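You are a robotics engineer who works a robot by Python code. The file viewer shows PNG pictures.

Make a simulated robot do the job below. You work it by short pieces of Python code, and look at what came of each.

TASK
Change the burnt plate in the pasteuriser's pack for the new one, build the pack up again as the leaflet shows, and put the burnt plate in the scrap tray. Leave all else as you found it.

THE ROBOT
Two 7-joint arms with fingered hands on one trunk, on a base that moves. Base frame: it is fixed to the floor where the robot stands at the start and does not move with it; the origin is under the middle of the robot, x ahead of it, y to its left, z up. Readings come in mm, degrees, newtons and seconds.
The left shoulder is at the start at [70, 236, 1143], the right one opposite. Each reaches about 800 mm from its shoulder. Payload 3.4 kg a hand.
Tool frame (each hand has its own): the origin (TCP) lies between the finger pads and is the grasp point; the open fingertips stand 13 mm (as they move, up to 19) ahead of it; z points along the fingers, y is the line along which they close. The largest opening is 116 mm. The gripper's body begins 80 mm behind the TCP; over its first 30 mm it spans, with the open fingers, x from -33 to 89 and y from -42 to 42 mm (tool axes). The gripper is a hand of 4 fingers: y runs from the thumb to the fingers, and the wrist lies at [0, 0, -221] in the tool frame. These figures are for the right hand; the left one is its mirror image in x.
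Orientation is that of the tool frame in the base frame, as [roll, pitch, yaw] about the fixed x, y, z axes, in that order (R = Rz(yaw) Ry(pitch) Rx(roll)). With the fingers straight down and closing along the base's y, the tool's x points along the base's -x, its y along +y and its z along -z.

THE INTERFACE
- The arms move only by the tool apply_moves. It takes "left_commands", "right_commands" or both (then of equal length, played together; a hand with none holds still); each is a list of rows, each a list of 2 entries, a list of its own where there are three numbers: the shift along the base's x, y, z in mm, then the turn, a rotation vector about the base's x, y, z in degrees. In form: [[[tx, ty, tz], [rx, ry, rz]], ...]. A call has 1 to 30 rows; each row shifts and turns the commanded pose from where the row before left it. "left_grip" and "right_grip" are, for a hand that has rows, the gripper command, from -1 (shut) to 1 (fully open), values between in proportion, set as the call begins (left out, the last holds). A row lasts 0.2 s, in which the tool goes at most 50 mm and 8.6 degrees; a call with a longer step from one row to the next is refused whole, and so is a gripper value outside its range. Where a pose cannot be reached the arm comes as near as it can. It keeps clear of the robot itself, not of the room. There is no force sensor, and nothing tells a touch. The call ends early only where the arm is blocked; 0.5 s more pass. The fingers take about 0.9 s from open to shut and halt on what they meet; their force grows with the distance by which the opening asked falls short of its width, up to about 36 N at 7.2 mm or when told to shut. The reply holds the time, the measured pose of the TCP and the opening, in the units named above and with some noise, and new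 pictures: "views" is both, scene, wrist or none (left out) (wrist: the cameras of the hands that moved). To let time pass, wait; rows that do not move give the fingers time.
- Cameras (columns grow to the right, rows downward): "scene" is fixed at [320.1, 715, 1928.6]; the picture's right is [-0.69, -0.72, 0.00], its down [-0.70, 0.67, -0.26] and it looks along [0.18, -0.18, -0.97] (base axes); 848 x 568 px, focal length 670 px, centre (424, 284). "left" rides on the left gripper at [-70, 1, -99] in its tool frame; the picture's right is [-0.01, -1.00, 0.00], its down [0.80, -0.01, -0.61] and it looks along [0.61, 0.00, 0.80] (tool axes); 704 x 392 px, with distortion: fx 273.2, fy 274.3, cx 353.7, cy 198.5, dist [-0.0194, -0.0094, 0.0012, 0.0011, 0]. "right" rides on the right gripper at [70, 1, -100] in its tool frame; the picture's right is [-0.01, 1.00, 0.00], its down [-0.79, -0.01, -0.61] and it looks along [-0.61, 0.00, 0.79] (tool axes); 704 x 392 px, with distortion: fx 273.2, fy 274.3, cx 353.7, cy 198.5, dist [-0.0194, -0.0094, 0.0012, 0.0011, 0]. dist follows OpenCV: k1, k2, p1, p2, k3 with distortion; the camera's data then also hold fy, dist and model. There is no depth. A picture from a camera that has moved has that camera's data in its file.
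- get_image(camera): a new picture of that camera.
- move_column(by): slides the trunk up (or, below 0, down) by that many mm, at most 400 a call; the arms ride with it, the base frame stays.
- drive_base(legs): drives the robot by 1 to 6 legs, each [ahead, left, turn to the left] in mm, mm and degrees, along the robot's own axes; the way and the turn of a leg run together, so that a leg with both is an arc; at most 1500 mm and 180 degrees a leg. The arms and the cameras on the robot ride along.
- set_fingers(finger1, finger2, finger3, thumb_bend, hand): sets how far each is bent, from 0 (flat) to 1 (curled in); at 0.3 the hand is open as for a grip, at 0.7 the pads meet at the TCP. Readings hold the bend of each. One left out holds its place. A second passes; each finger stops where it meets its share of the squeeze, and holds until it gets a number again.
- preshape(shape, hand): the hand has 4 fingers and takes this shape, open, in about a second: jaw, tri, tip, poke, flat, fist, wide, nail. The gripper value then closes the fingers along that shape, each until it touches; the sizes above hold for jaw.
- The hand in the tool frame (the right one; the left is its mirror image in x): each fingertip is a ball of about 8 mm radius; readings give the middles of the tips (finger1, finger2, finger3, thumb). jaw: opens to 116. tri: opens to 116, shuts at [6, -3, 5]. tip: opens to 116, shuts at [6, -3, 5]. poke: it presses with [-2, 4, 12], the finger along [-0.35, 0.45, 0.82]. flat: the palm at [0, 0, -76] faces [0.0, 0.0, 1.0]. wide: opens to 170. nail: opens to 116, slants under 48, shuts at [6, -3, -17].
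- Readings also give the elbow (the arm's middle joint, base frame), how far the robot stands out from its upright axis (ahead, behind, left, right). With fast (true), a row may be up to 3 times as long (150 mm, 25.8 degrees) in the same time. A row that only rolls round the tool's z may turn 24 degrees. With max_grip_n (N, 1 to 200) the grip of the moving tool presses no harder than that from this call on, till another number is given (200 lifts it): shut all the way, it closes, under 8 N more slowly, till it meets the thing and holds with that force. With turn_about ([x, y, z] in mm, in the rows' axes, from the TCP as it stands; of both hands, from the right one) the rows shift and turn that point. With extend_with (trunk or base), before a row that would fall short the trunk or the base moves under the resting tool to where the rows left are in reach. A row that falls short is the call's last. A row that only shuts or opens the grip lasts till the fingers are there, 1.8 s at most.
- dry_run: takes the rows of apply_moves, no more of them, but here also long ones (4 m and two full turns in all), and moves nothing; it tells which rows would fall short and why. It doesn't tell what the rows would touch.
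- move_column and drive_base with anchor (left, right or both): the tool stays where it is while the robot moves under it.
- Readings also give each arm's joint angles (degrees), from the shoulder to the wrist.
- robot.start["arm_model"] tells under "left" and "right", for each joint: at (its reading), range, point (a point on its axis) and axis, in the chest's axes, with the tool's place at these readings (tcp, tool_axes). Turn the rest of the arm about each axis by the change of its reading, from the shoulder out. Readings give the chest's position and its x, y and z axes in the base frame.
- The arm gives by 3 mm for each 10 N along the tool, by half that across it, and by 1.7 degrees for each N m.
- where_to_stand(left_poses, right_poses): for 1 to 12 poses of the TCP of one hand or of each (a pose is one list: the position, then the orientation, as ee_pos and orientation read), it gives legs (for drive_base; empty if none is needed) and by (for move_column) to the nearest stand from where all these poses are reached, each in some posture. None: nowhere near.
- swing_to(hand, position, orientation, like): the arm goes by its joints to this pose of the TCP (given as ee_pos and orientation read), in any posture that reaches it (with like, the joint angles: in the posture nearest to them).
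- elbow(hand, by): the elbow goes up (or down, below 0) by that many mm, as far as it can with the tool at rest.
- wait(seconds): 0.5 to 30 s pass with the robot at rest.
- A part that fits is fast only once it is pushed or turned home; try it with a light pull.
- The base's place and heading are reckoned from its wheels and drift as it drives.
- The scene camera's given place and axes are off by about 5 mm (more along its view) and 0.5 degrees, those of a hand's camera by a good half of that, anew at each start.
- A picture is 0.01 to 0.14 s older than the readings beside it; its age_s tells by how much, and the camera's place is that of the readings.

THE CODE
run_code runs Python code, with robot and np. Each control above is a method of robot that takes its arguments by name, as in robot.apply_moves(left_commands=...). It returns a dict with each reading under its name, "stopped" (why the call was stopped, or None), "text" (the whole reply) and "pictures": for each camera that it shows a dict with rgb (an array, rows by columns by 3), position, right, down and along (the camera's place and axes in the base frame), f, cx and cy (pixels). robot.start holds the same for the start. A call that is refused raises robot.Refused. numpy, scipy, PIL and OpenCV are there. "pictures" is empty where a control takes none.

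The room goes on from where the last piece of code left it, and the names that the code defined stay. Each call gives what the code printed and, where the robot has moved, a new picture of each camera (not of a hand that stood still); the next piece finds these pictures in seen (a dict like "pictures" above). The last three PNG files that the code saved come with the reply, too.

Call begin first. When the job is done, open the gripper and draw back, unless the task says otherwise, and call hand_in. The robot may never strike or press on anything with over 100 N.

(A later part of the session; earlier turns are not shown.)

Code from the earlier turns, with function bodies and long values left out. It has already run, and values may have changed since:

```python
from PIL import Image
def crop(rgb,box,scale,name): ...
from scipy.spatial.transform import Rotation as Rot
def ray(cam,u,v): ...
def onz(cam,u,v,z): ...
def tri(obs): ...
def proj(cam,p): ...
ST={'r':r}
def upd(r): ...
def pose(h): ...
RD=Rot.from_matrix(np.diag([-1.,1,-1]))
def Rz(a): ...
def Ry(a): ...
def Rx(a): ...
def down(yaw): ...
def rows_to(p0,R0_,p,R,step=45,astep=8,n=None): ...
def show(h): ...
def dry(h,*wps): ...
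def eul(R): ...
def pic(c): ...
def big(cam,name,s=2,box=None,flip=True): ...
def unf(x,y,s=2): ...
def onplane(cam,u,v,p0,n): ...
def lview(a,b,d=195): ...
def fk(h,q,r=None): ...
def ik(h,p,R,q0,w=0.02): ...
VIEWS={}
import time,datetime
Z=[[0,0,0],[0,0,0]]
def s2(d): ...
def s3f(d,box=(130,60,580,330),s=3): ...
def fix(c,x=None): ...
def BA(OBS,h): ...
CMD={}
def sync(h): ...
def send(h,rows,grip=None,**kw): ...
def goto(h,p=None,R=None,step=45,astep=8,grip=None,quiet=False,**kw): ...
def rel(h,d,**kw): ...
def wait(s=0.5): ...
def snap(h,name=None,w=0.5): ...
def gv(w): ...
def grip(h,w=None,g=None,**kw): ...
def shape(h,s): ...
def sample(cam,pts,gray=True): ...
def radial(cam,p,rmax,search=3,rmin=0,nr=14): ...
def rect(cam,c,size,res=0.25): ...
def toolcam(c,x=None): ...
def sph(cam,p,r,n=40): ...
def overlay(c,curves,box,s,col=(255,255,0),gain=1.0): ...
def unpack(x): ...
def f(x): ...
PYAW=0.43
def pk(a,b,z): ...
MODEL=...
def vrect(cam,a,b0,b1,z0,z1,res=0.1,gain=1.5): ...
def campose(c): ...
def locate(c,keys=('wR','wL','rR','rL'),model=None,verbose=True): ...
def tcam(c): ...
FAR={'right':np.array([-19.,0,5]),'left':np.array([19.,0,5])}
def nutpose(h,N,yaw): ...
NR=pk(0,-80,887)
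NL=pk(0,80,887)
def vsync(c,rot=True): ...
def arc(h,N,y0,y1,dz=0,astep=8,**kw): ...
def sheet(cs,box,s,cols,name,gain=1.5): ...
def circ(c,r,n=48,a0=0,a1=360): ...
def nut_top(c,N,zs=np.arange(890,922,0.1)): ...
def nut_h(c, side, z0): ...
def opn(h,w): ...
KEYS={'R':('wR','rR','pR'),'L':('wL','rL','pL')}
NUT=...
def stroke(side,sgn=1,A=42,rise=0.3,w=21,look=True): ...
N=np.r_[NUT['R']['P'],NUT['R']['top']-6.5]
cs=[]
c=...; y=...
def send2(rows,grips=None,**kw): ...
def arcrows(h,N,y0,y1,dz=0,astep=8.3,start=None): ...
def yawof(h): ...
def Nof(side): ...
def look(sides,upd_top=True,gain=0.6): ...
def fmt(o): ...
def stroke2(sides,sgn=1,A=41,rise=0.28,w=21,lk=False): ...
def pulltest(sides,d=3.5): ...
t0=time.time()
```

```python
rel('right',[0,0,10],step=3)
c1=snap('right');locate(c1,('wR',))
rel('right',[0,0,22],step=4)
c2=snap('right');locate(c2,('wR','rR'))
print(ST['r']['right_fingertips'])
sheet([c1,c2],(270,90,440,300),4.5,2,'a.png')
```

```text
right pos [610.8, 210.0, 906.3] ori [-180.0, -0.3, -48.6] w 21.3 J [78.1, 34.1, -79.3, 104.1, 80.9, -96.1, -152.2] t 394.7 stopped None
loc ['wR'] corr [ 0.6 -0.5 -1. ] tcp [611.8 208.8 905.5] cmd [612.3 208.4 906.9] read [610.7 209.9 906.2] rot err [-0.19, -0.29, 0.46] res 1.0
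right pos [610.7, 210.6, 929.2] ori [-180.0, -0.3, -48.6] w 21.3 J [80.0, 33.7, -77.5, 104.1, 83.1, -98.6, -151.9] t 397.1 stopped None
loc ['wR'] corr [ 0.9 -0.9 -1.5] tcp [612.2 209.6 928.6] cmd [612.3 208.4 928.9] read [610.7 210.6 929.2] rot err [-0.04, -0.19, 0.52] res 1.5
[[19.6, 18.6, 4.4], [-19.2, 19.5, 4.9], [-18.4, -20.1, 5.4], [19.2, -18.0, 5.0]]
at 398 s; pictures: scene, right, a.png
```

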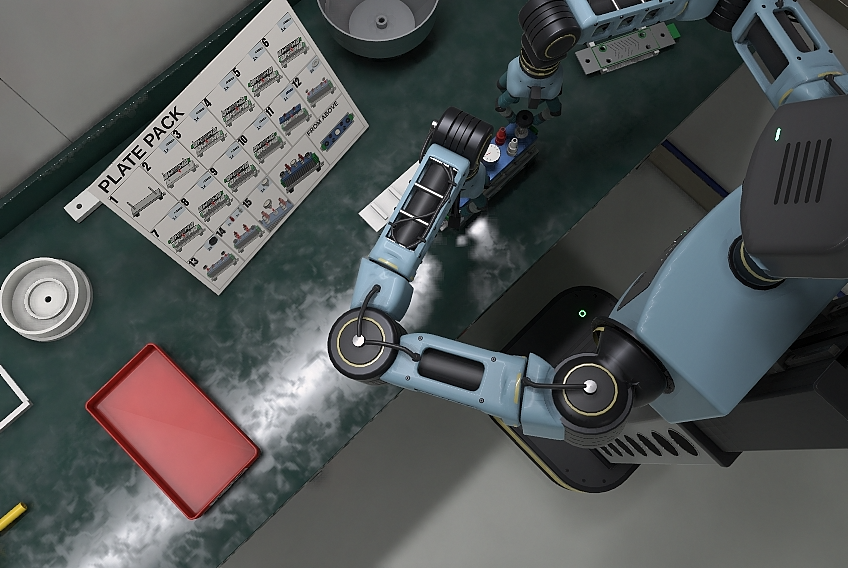

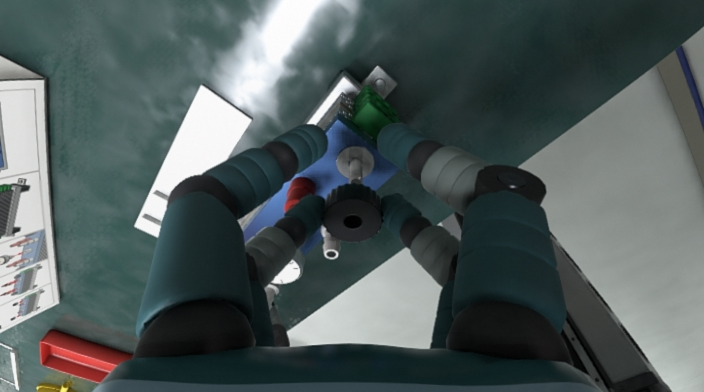

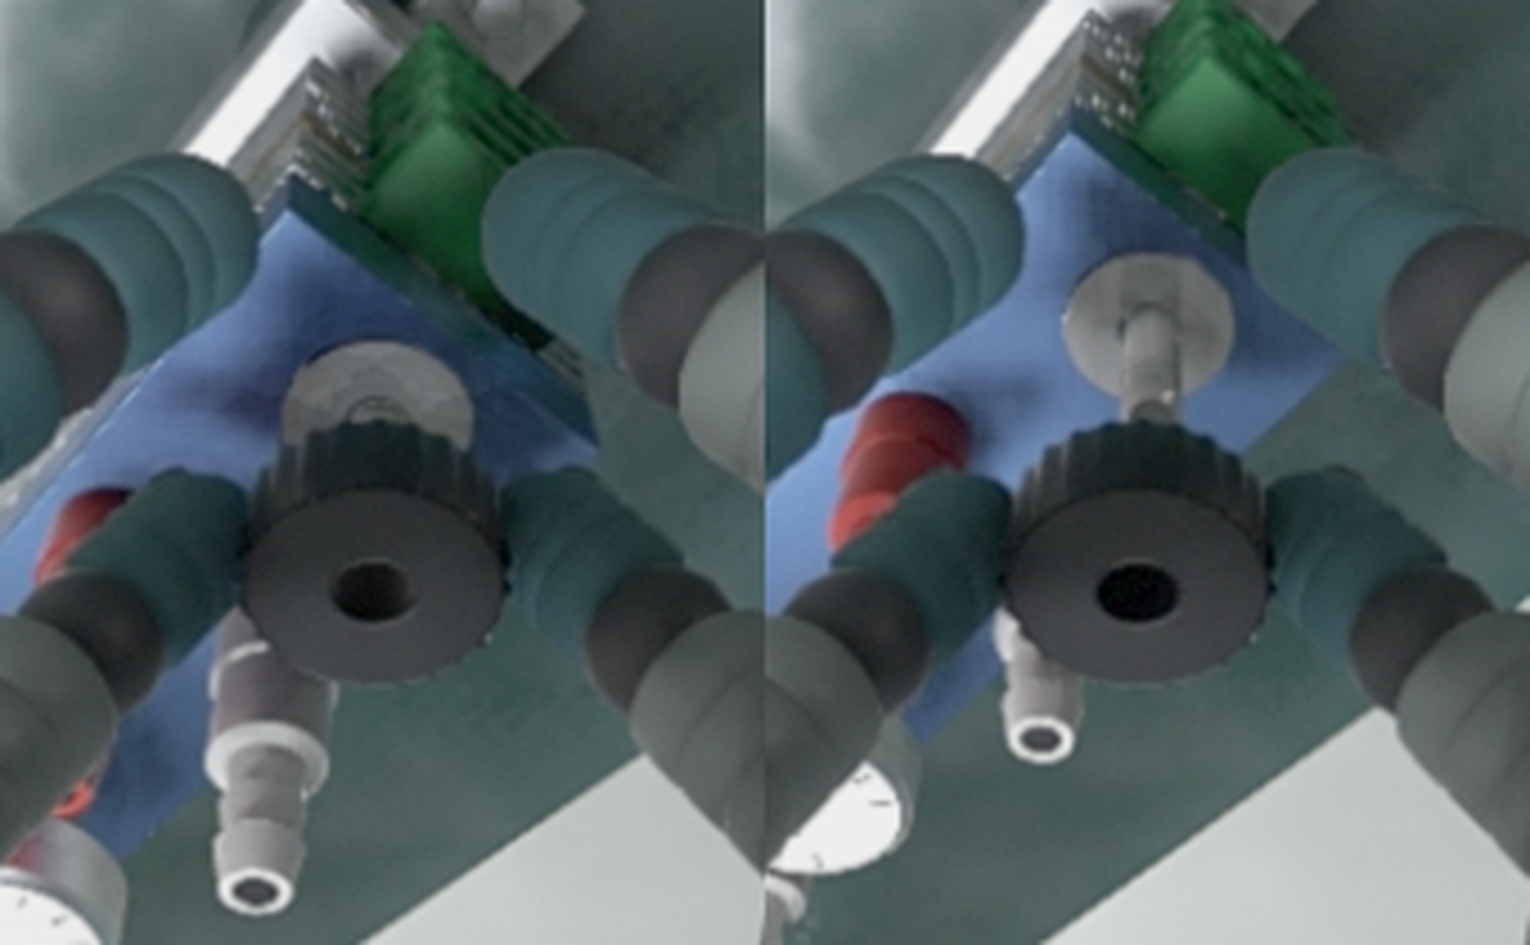

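```python
from scipy.ndimage import gaussian_filter
def sweep(vs_,c,size,zs):
    out=[]
    for z in zs:
        ims=[rect(fix(VIEWS[v]),[c[0],c[1],z],size,1.0).astype(float).mean(-1) for v in vs_]
        ims=[gaussian_filter(i,1)-gaussian_filter(i,6) for i in ims];ims=[i/np.sqrt((i**2).mean()) for i in ims]
        out.append(np.mean([(a*b).mean() for i,a in enumerate(ims) for b in ims[:i]]))
    return zs[int(np.argmax(out))],max(out),ims
zs=np.arange(772,792,0.5)
for vs_,c in [(['a3','a5'],(730,200)),(['r1','r4'],(730,200)),(['r1','r2'],(770,250)),(['a3','b5'],(740,220)),(['a1','a2'],(540,480)),(['r2','r3'],(560,520)),(['r3','r2'],(750,450))]:
    z,sc,ims=sweep(vs_,c,(50,60),zs);print(vs_,z,round(sc,2))
print(tri([(fix(VIEWS['r1']),816/2-.5,506/2-.5),(fix(VIEWS['r2']),527/2-.5,480/2-.5),(fix(VIEWS['r3']),243/2-.5,46/2-.5),(fix(VIEWS['r4']),1128/2-.5,254/2-.5)]))
Image.fromarray(vrect(fix(VIEWS['f2']),-26,120,-120,770,830,0.2,2.0)).save('a.png')
```

```text
['a3', 'a5'] 780.0 0.25
['r1', 'r4'] 791.5 0.18
['r1', 'r2'] 779.5 0.72
['a3', 'b5'] 779.0 0.38
['a1', 'a2'] 791.5 0.25
['r2', 'r3'] 791.5 0.43
['r3', 'r2'] 780.0 0.65
(array([834. , 379.3, 783. ]), array([0.5, 1.3, 2.2, 0.9]))
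at 398 s; pictures: a.png
```

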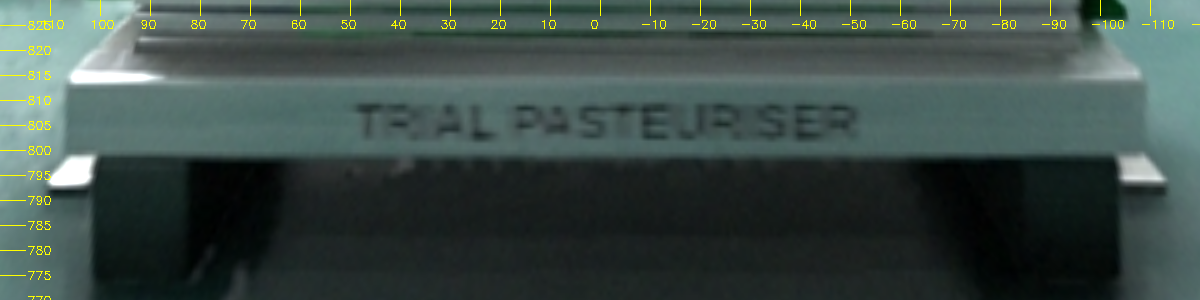

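```python
def nut_in_tool(c):
    tc=toolcam(c);h=c['h'];best=FAR[h]+[0,0,-6.5];base=circ([0,0,0],1,90)
    for s,n in ((3,9),(0.6,7),(0.2,5)):
        g=np.linspace(-s,s,n);C=np.array([best+[a,b,d] for a in g for b in g for d in g])
        a=sample(tc,C[:,None]+base*13.5);b=sample(tc,C[:,None]+base*14.5);d=np.abs(a-b).sum(-1)/(a.sum(-1)+b.sum(-1)+20)
        sc=np.minimum(d,0.3).mean(1);best=C[np.argmax(sc)]
    return best,round(sc.max(),2)
print(nut_in_tool(c2), onplane(toolcam(c2),352.5,221.1,np.array([-19,0,0.]),np.array([1.,0,0])))
SPOT={'R':np.array([510,120.]),'L':np.array([510,490.])}
rel('right',[0,-30,25],step=20,quiet=True)
goto('right',*nutpose('right',np.r_[SPOT['R'],930],90),step=30,quiet=True)
goto('right',*nutpose('right',np.r_[SPOT['R'],800],90),step=25)
c=snap('right');print(campose(c)[0],CMD['right'][0],nut_in_tool(c))
for z in (794,792,790,789):
    goto('right',*nutpose('right',np.r_[SPOT['R'],z],90),step=3,quiet=True)
    c=snap('right');print(z,campose(c)[0],CMD['right'][0],c['tp'],nut_in_tool(c))
sheet([c],(270,90,440,300),4.5,1,'a.png')
```

```text
(array([-20.3,  -0.3,  -0.7]), np.float64(0.17)) [-19.   -0.2  -1.8]
right pos [508.9, 101.8, 806.1] ori [-179.9, -0.3, -89.6] w 21.2 J [63.1, 62.9, -86.0, 129.4, 67.5, -82.7, -112.2] t 402.5 stopped None
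[509.7 101.5 807.1] [510. 101. 805.] (array([-17.4,   0. ,  -4. ]), np.float64(0.23))
794 [512.2 102.9 799.2] [510. 101. 799.] [509.6 101.4 798.1] (array([-17.3,  -0.1,  -4.2]), np.float64(0.22))
792 [510.8 102.5 797.5] [510. 101. 797.] [510.  104.1 796.5] (array([-17.1,  -0.1,  -4.3]), np.float64(0.21))
790 [510.2 102.1 794.6] [510. 101. 795.] [509.4 101.6 795.4] (array([-16.8,   0. ,  -4.6]), np.float64(0.21))
789 [512.2 101.5 794. ] [510. 101. 794.] [510.8 102.5 793.5] (array([-21.8,  -0.3,   1.6]), np.float64(0.22))
at 408 s; pictures: scene, right, a.png
```

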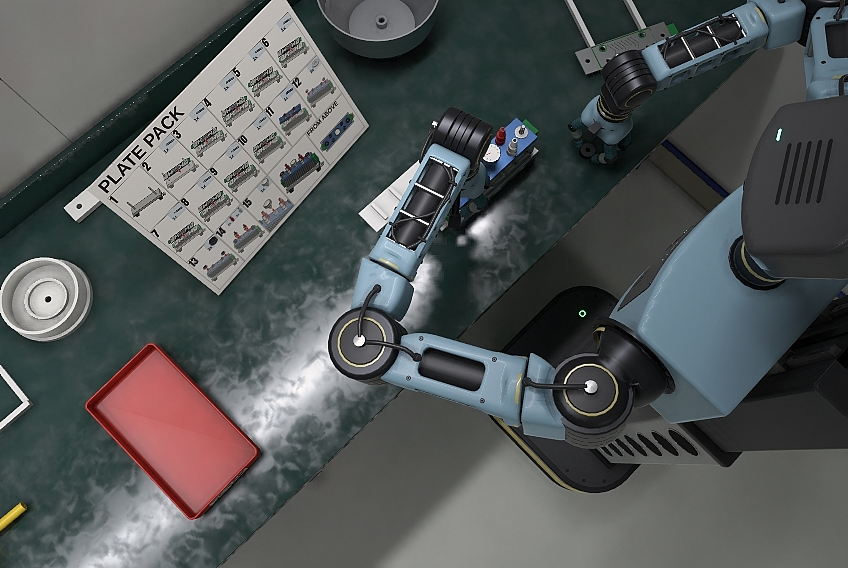

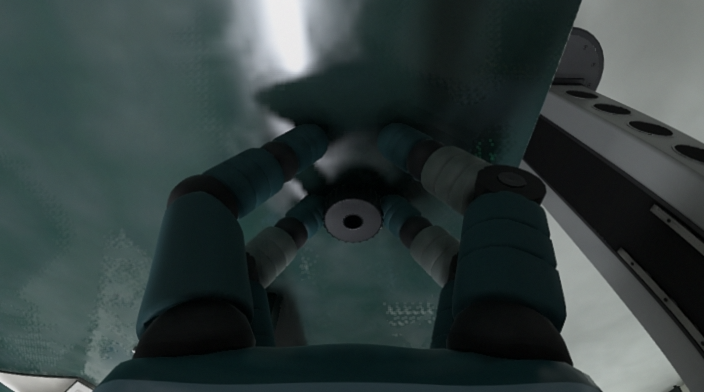

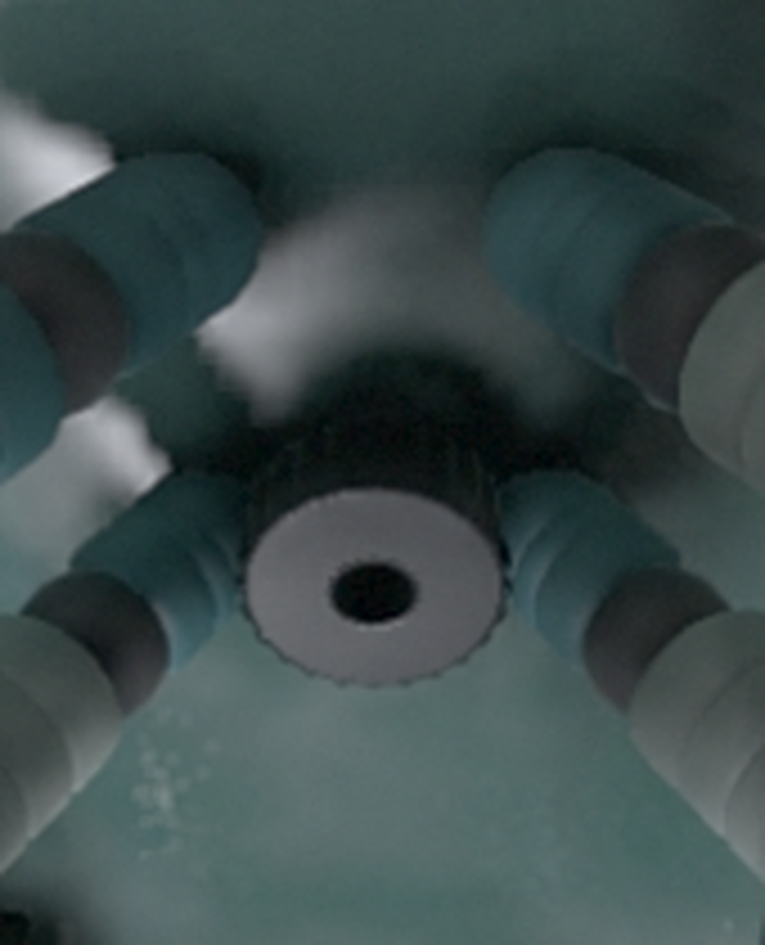

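```python
opn('right',42)
c=snap('right','nutR0');print(campose(c)[0]);
rel('right',[0,0,30],step=10,quiet=True)
c2=snap('right','nutR1')
rel('right',[0,0,70],quiet=True)
goto('right',[600,-90,900],down(0),grip=1);snap('right','np1')
goto('right',[650,-120,890],down(70));snap('right','np2')
goto('right',[660,-40,890],down(-90));snap('right','np3')
sheet([c,c2],(270,90,440,300),4,2,'a.png')
big(VIEWS['np1'],'b.png',2,flip=False);big(VIEWS['np2'],'c.png',2,flip=False)
```

```text
[511.8 101.1 793.7]
right pos [599.2, -89.6, 899.6] ori [-179.9, -0.3, -179.4] w 115.8 J [68.1, 78.7, -69.7, 105.2, 85.6, -90.2, -64.3] t 416.8 stopped None
right pos [650.7, -117.7, 889.9] ori [-179.7, -0.2, -109.6] w 115.8 J [70.3, 70.6, -71.3, 89.0, 83.1, -89.7, -142.5] t 419.7 stopped None
right pos [661.0, -38.3, 890.5] ori [-179.7, -0.4, 90.3] w 115.8 J [74.2, 63.1, -74.5, 93.2, 83.4, -91.6, 29.3] t 424.9 stopped None
at 425 s; pictures: scene, right, a.png, b.png, c.png
```

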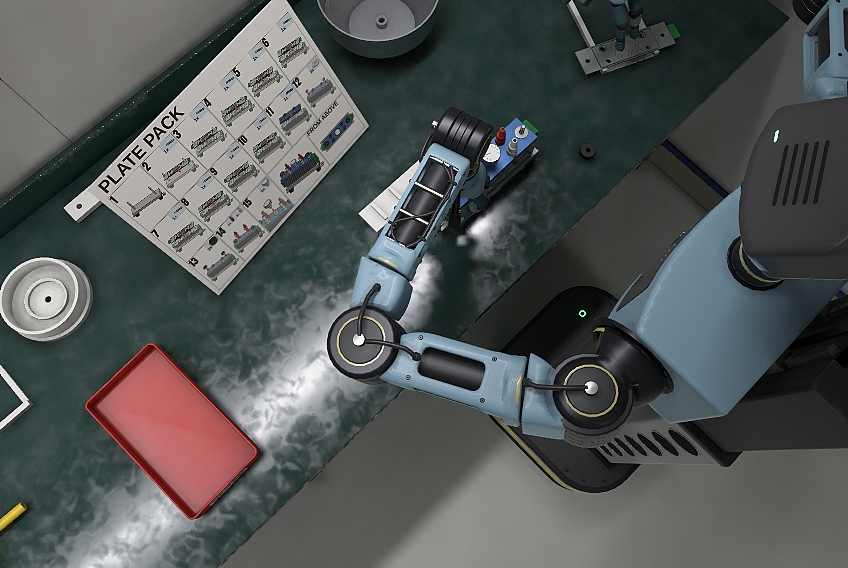

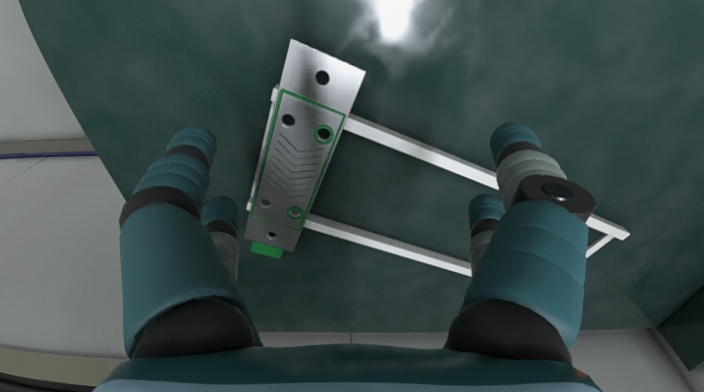

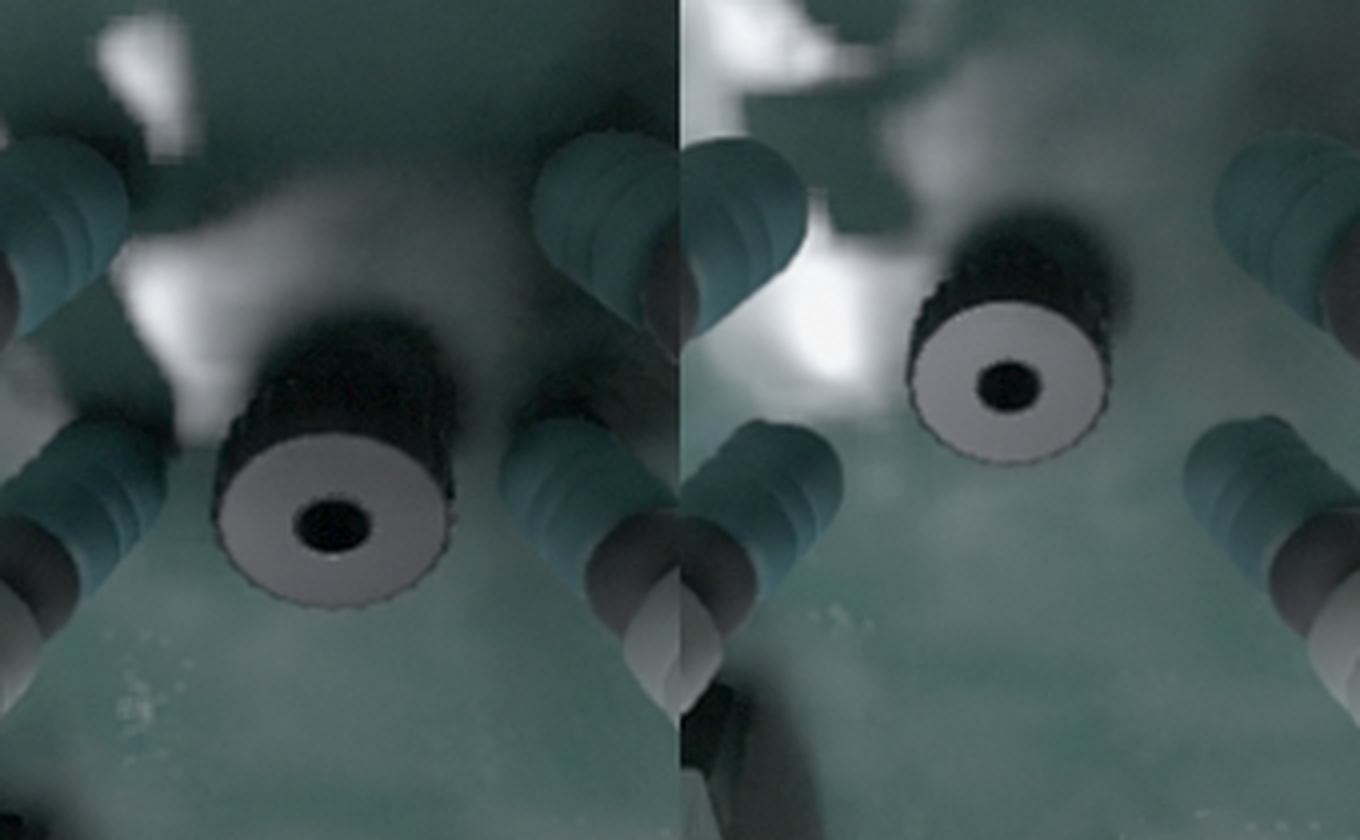

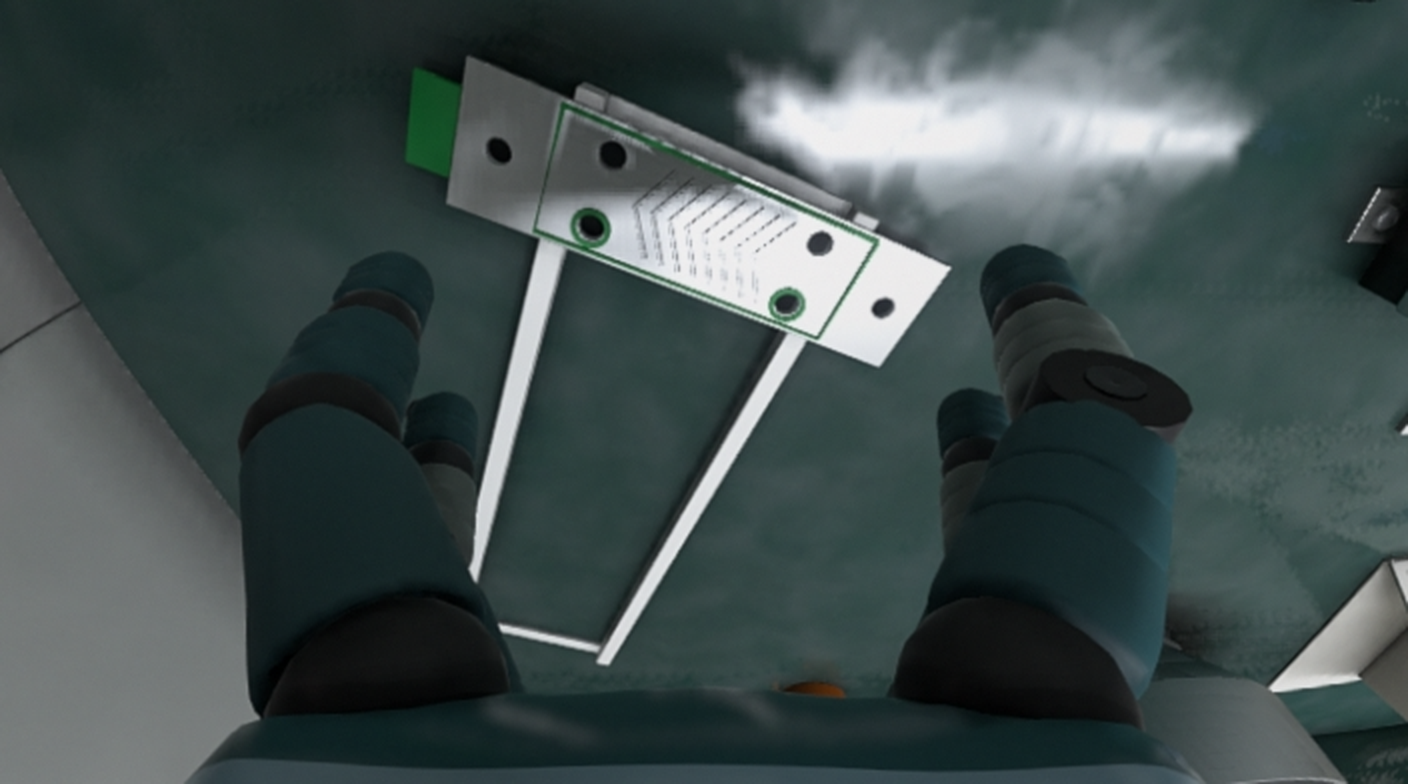

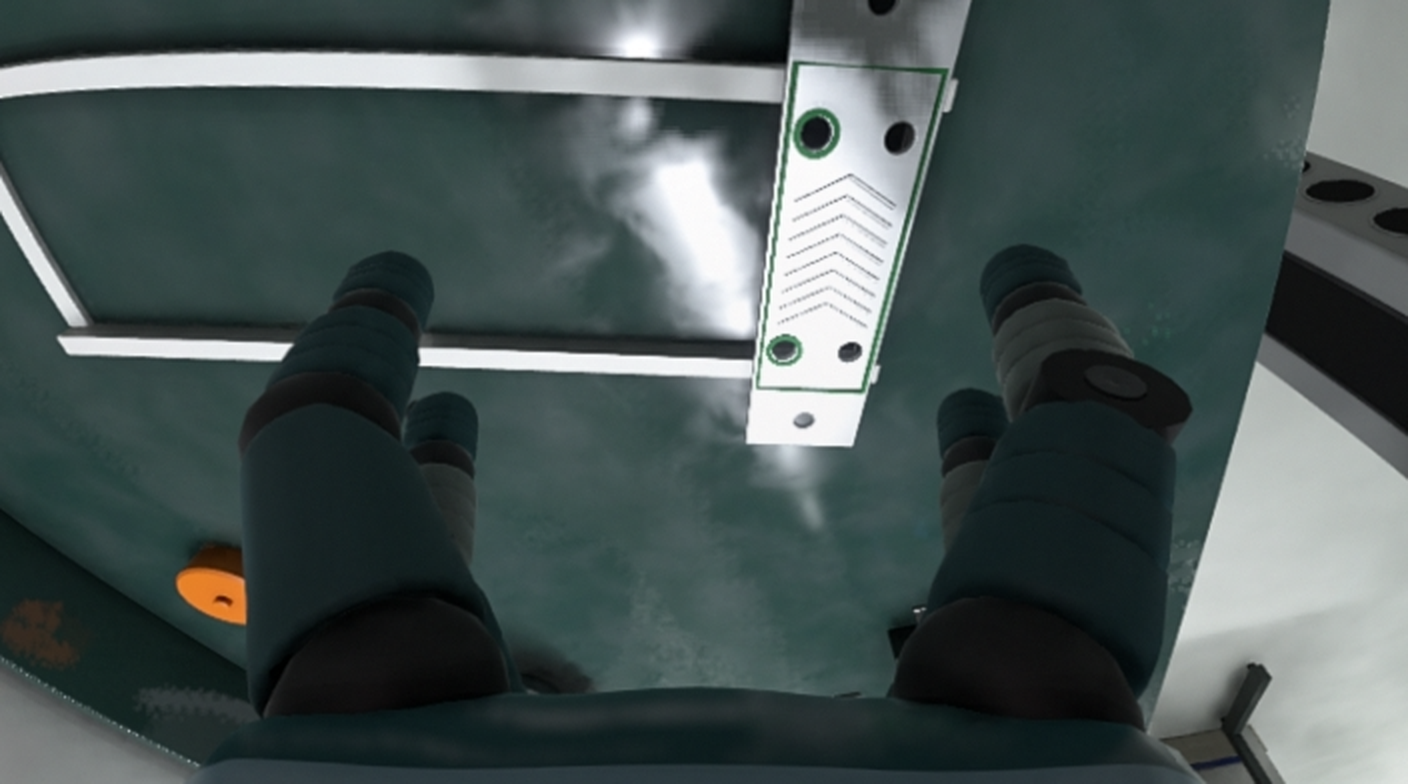

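```python
V1,V2,V3=[fix(VIEWS[k]) for k in ('np1','np2','np3')]
h2=lambda x,y:(x/2-.5,y/2-.5)
D={'hT':[(V1,*h2(498,151)),(V2,*h2(881,1)),(V3,271.5,234)],'hO':[(V1,*h2(883,308)),(V2,*h2(803,420)),(V3,321.7,77.5)],
'ringT':[(V1,*h2(591,227)),(V2,*h2(816,132)),(V3,294.5,212)],'ringO':[(V1,*h2(787,304)),(V2,*h2(783,350)),(V3,323,133.5)],
'portT':[(V1,*h2(613,155)),(V2,*h2(899,137)),(V3,265.5,202.5)],'portO':[(V1,*h2(820,243)),(V2,*h2(849,352)),(V3,287.5,120)],
'cOF':[(V1,*h2(951,267)),(V2,*h2(853,446)),(V3,291,39)],'cOB':[(V1,*h2(879,366)),(V2,*h2(747,443)),(V3,365.5,71)],
'railLend':[(V1,*h2(603,664)),(V2,*h2(63,345)),(V3,626,234)]}
NP={}
for k,o in D.items(): NP[k],e=tri(o);print(k,NP[k],e)
for uv in [(549,250),(478,570),(790,345),(603,660),(590,92),(866,220)]: print(onz(V1,*h2(*uv),790))
for i in range(12):
    r=stroke2('L',lk=(i%3==0))
    if r['stopped']:break
    if NUT['L']['n']>=16 and i%2==1:
        o=pulltest('L')
        if max(o.values())>1.6: break
sheet([NUT['L']['c']],(270,150,440,330),4.5,1,'a.png')
```

```text
hT [ 578.4 -163.2  794.7] [1.  0.5 0.6]
hO [639.3 -16.4 794.7] [0.4 0.4 0.2]
ringT [ 605.4 -134.2  794.9] [0.6 0.5 0.4]
ringO [637.7 -56.5 795. ] [0.5 0.2 0.3]
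portT [ 579.8 -123.4  794.3] [0.4 0.7 0.4]
portO [611.8 -46.  794.5] [0.4 0.3 0.2]
cOF [621.   7. 795.] [0.1 0.8 0.7]
cOB [668.3 -12.3 795. ] [0.5 0.9 0.6]
railLend [ 945.  -168.7  788.9] [1.4 0.7 0.8]
[ 617.1 -153.6  790. ]
[ 828.6 -235.8  790. ]
[660.9 -52.9 790. ]
[ 939.6 -168.7  790. ]
[ 560.8 -130.2  790. ]
[604.4 -28.7 790. ]
L n=8 top 894.7 sc 0.13 e [-0.7 -0.3 -1.2]
L n=11 top 895.4 sc 0.17 e [ 0.2 -0.9 -2.1]
L n=14 top 895.7 sc 0.15 e [ 0.5  0.5 -0.7]
  pull: L n=16 top 895.9 sc 0.25 e [-0.9 -0.2 -2.8] expected [896.3]
L n=17 top 896.5 sc 0.16 e [-0.7 -0.6 -1.8]
  pull: L n=18 top 896.4 sc 0.25 e [-0.6  0.5 -2.4] expected [896.7]
  pull: L n=20 top 897.1 sc 0.25 e [-0.6 -0.2 -3.3] expected [897.3]
at 528 s; pictures: scene, a.png
```

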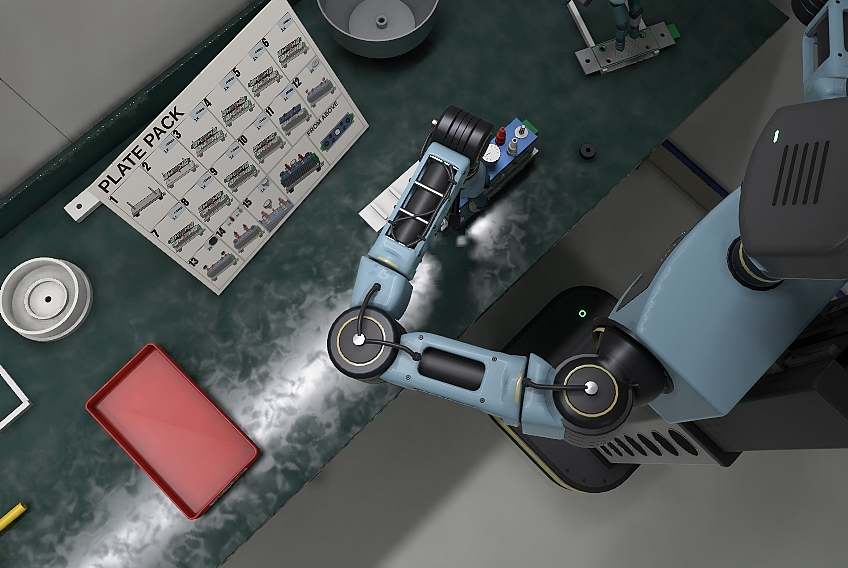

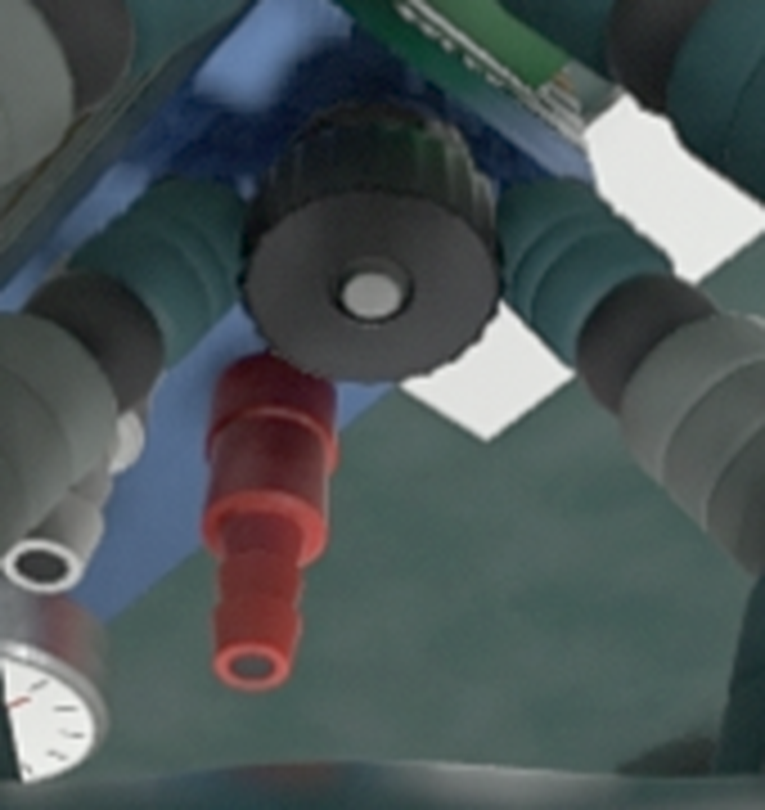

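```python
for i in range(8):
    r=stroke2('L',lk=(i%3==0))
    if r['stopped']:break
    o=pulltest('L')
    if max(o.values())>1.6: break
sheet([NUT['L']['c']],(270,150,440,330),4.5,1,'a.png')
```

```text
L n=20 top 897.1 sc 0.17 e [ 0.6  0.1 -1.7]
  pull: L n=21 top 897.0 sc 0.25 e [-0.   0.1 -1.9] expected [897.4]
  pull: L n=22 top 900.8 sc 0.23 e [-0.9  0.1 -0.8] expected [897.7]
at 548 s; pictures: scene, a.png
```

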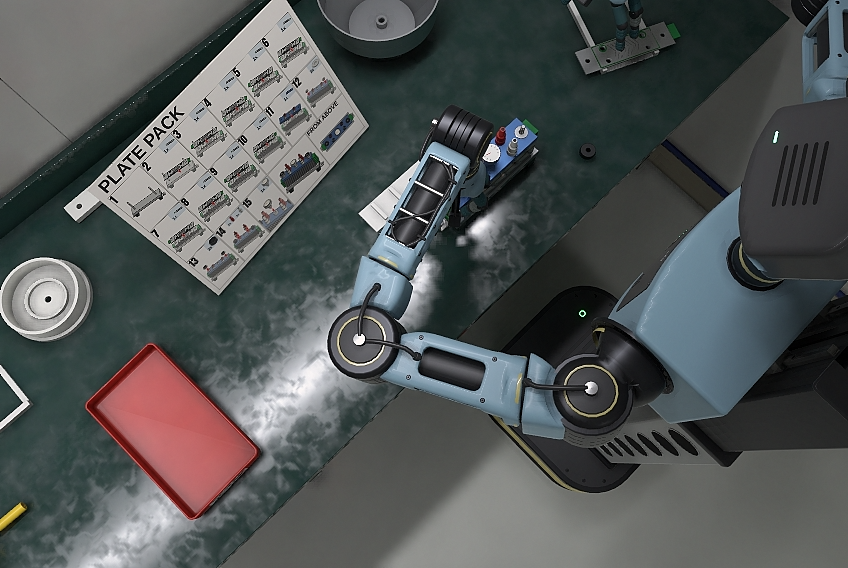

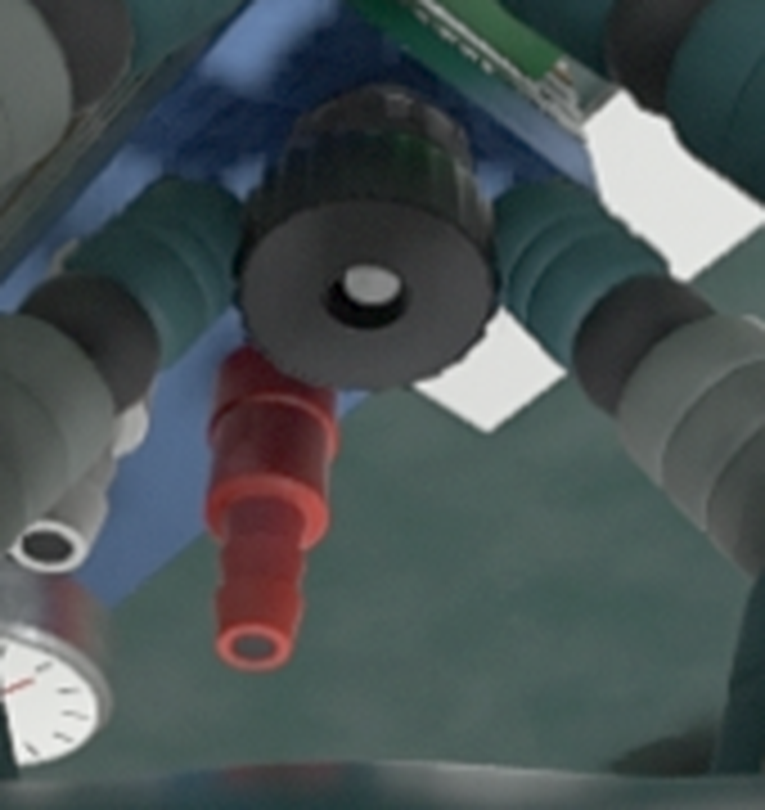

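```python
rel('left',[0,0,10],step=3,quiet=True)
rel('left',[0,0,22],step=4)
c1=snap('left');print(ST['r']['left_fingertips'],nut_in_tool(c1))
rel('left',[0,30,25],step=20,quiet=True)
goto('left',*nutpose('left',np.r_[SPOT['L'],930],90),step=30,quiet=True)
goto('left',*nutpose('left',np.r_[SPOT['L'],800],90),step=25)
c=snap('left');print(campose(c)[0],CMD['left'][0],nut_in_tool(c))
for z in (793,791,789.5):
    goto('left',*nutpose('left',np.r_[SPOT['L'],z],90),step=3,quiet=True)
    c=snap('left');print(z,campose(c)[0],CMD['left'][0],c['tp'],nut_in_tool(c))
sheet([c1,c],(270,90,440,300),4.5,2,'a.png')
```

```text
left pos [584.7, 396.3, 928.0] ori [-179.9, 0.2, -49.1] w 21.5 J [80.1, 35.4, -77.5, 109.7, 84.5, -99.1, -66.6] t 551.6 stopped None
[[-18.3, 17.8, 5.0], [19.4, 20.4, 6.0], [19.0, -20.7, 4.9], [-19.1, -18.2, 5.5]] (array([21.5,  0.1,  0.1]), np.float64(0.19))
left pos [508.7, 510.8, 805.6] ori [179.9, 0.0, -90.0] w 21.5 J [60.6, 63.7, -83.3, 128.5, 67.5, -82.8, -114.9] t 556.9 stopped None
[509.6 511.1 804.9] [510. 509. 805.] (array([18.6,  0.1, -3.4]), np.float64(0.2))
793 [510.7 510.7 797.9] [510. 509. 798.] [509.9 509.5 799.8] (array([18.5,  0.2, -3.4]), np.float64(0.19))
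791 [510.3 511.9 796.7] [510. 509. 796.] [509.5 510.8 795.8] (array([18.2,  0.2, -3.8]), np.float64(0.19))
789.5 [510.7 510.9 795.9] [510.  509.  794.5] [508.8 510.9 796.3] (array([18.4,  0.1, -3.5]), np.float64(0.18))
at 561 s; pictures: scene, left, a.png
```

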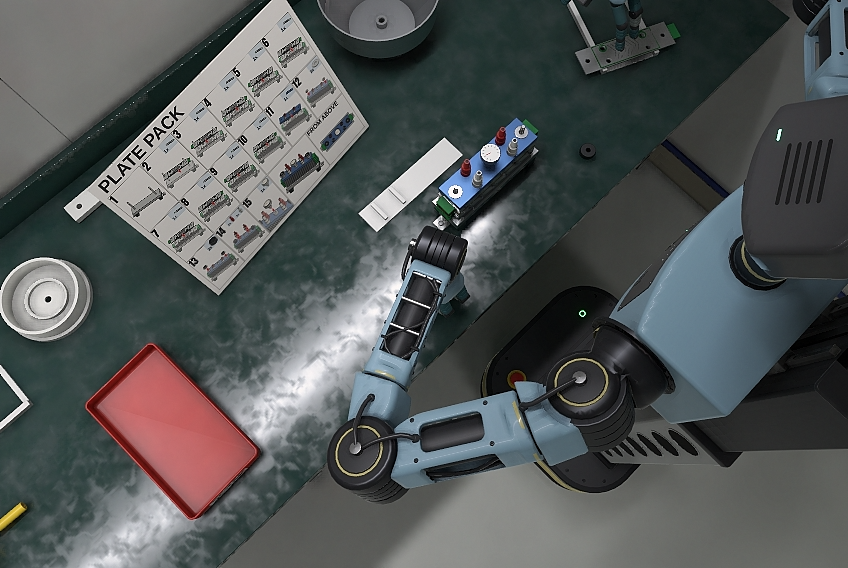

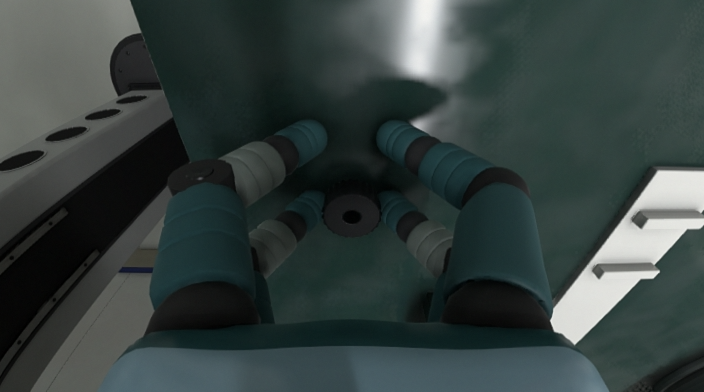

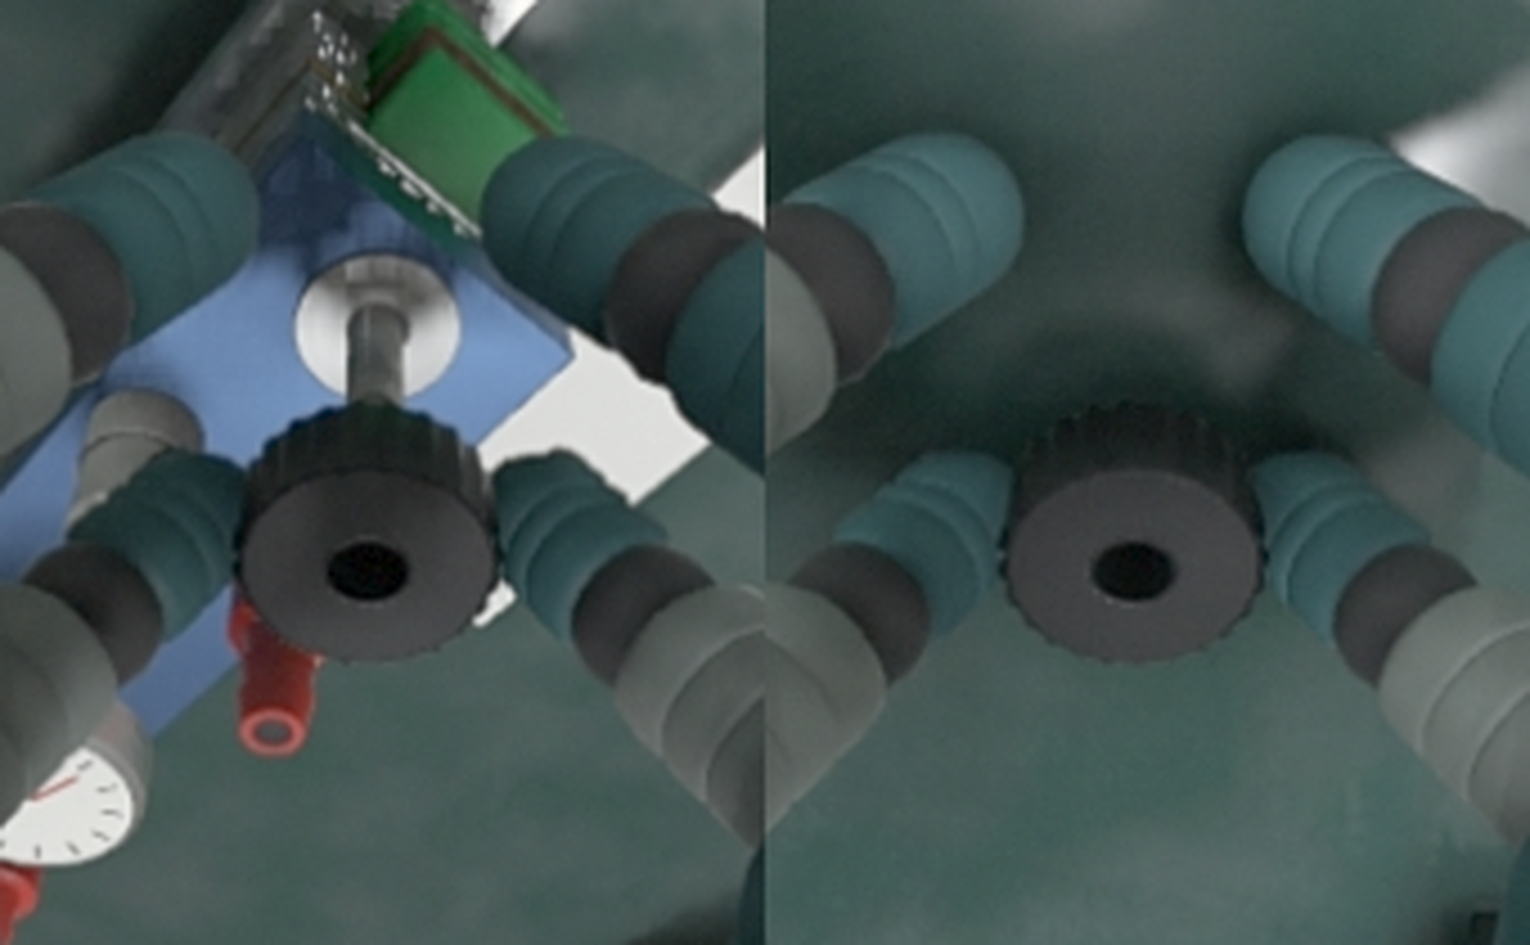

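```python
rel('left',[0,0,-1.3],quiet=True)
opn('left',42)
c=snap('left','nutL0');print(campose(c)[0])
rel('left',[0,0,30],step=10,quiet=True)
c2=snap('left','nutL1')
goto('left',[520,490,980],quiet=True,grip=gv(76))
goto('left',pk(0,100,975),down(90+PYAW),quiet=True);cw=snap('left','cov_pre');locate(cw)
goto('left',pk(0,0,975),down(90+PYAW),quiet=True)
goto('left',pk(0,0,915),down(90+PYAW),step=20)
c3=snap('left');locate(c3)
sheet([c,c2],(270,90,440,300),4,2,'a.png');big(cw,'b.png',4,(230,40,480,330),flip=False)
```

```text
[507.7 510.9 794.2]
loc ['wR', 'wL', 'rR', 'rL'] corr [-1.4 -0.6 -1.9] tcp [596.7 401.6 973.8] cmd [598.4 402.7 975. ] read [596.5 400.7 975.2] rot err [0.08, 0.22, 0.21] res 1.9
left pos [596.3, 301.7, 914.1] ori [179.9, 0.1, -89.4] w 75.0 J [83.3, 16.4, -83.8, 94.3, 83.8, -94.8, -102.6] t 572.0 stopped None
loc ['wR', 'wL', 'rR', 'rL'] corr [-1.5 -0.3 -0.8] tcp [598.2 300.5 913.4] cmd [599.2 302.7 915. ] read [596.3 301.7 914. ] rot err [-0.0, 0.13, 0.22] res 1.5
at 572 s; pictures: scene, left, a.png, b.png
```

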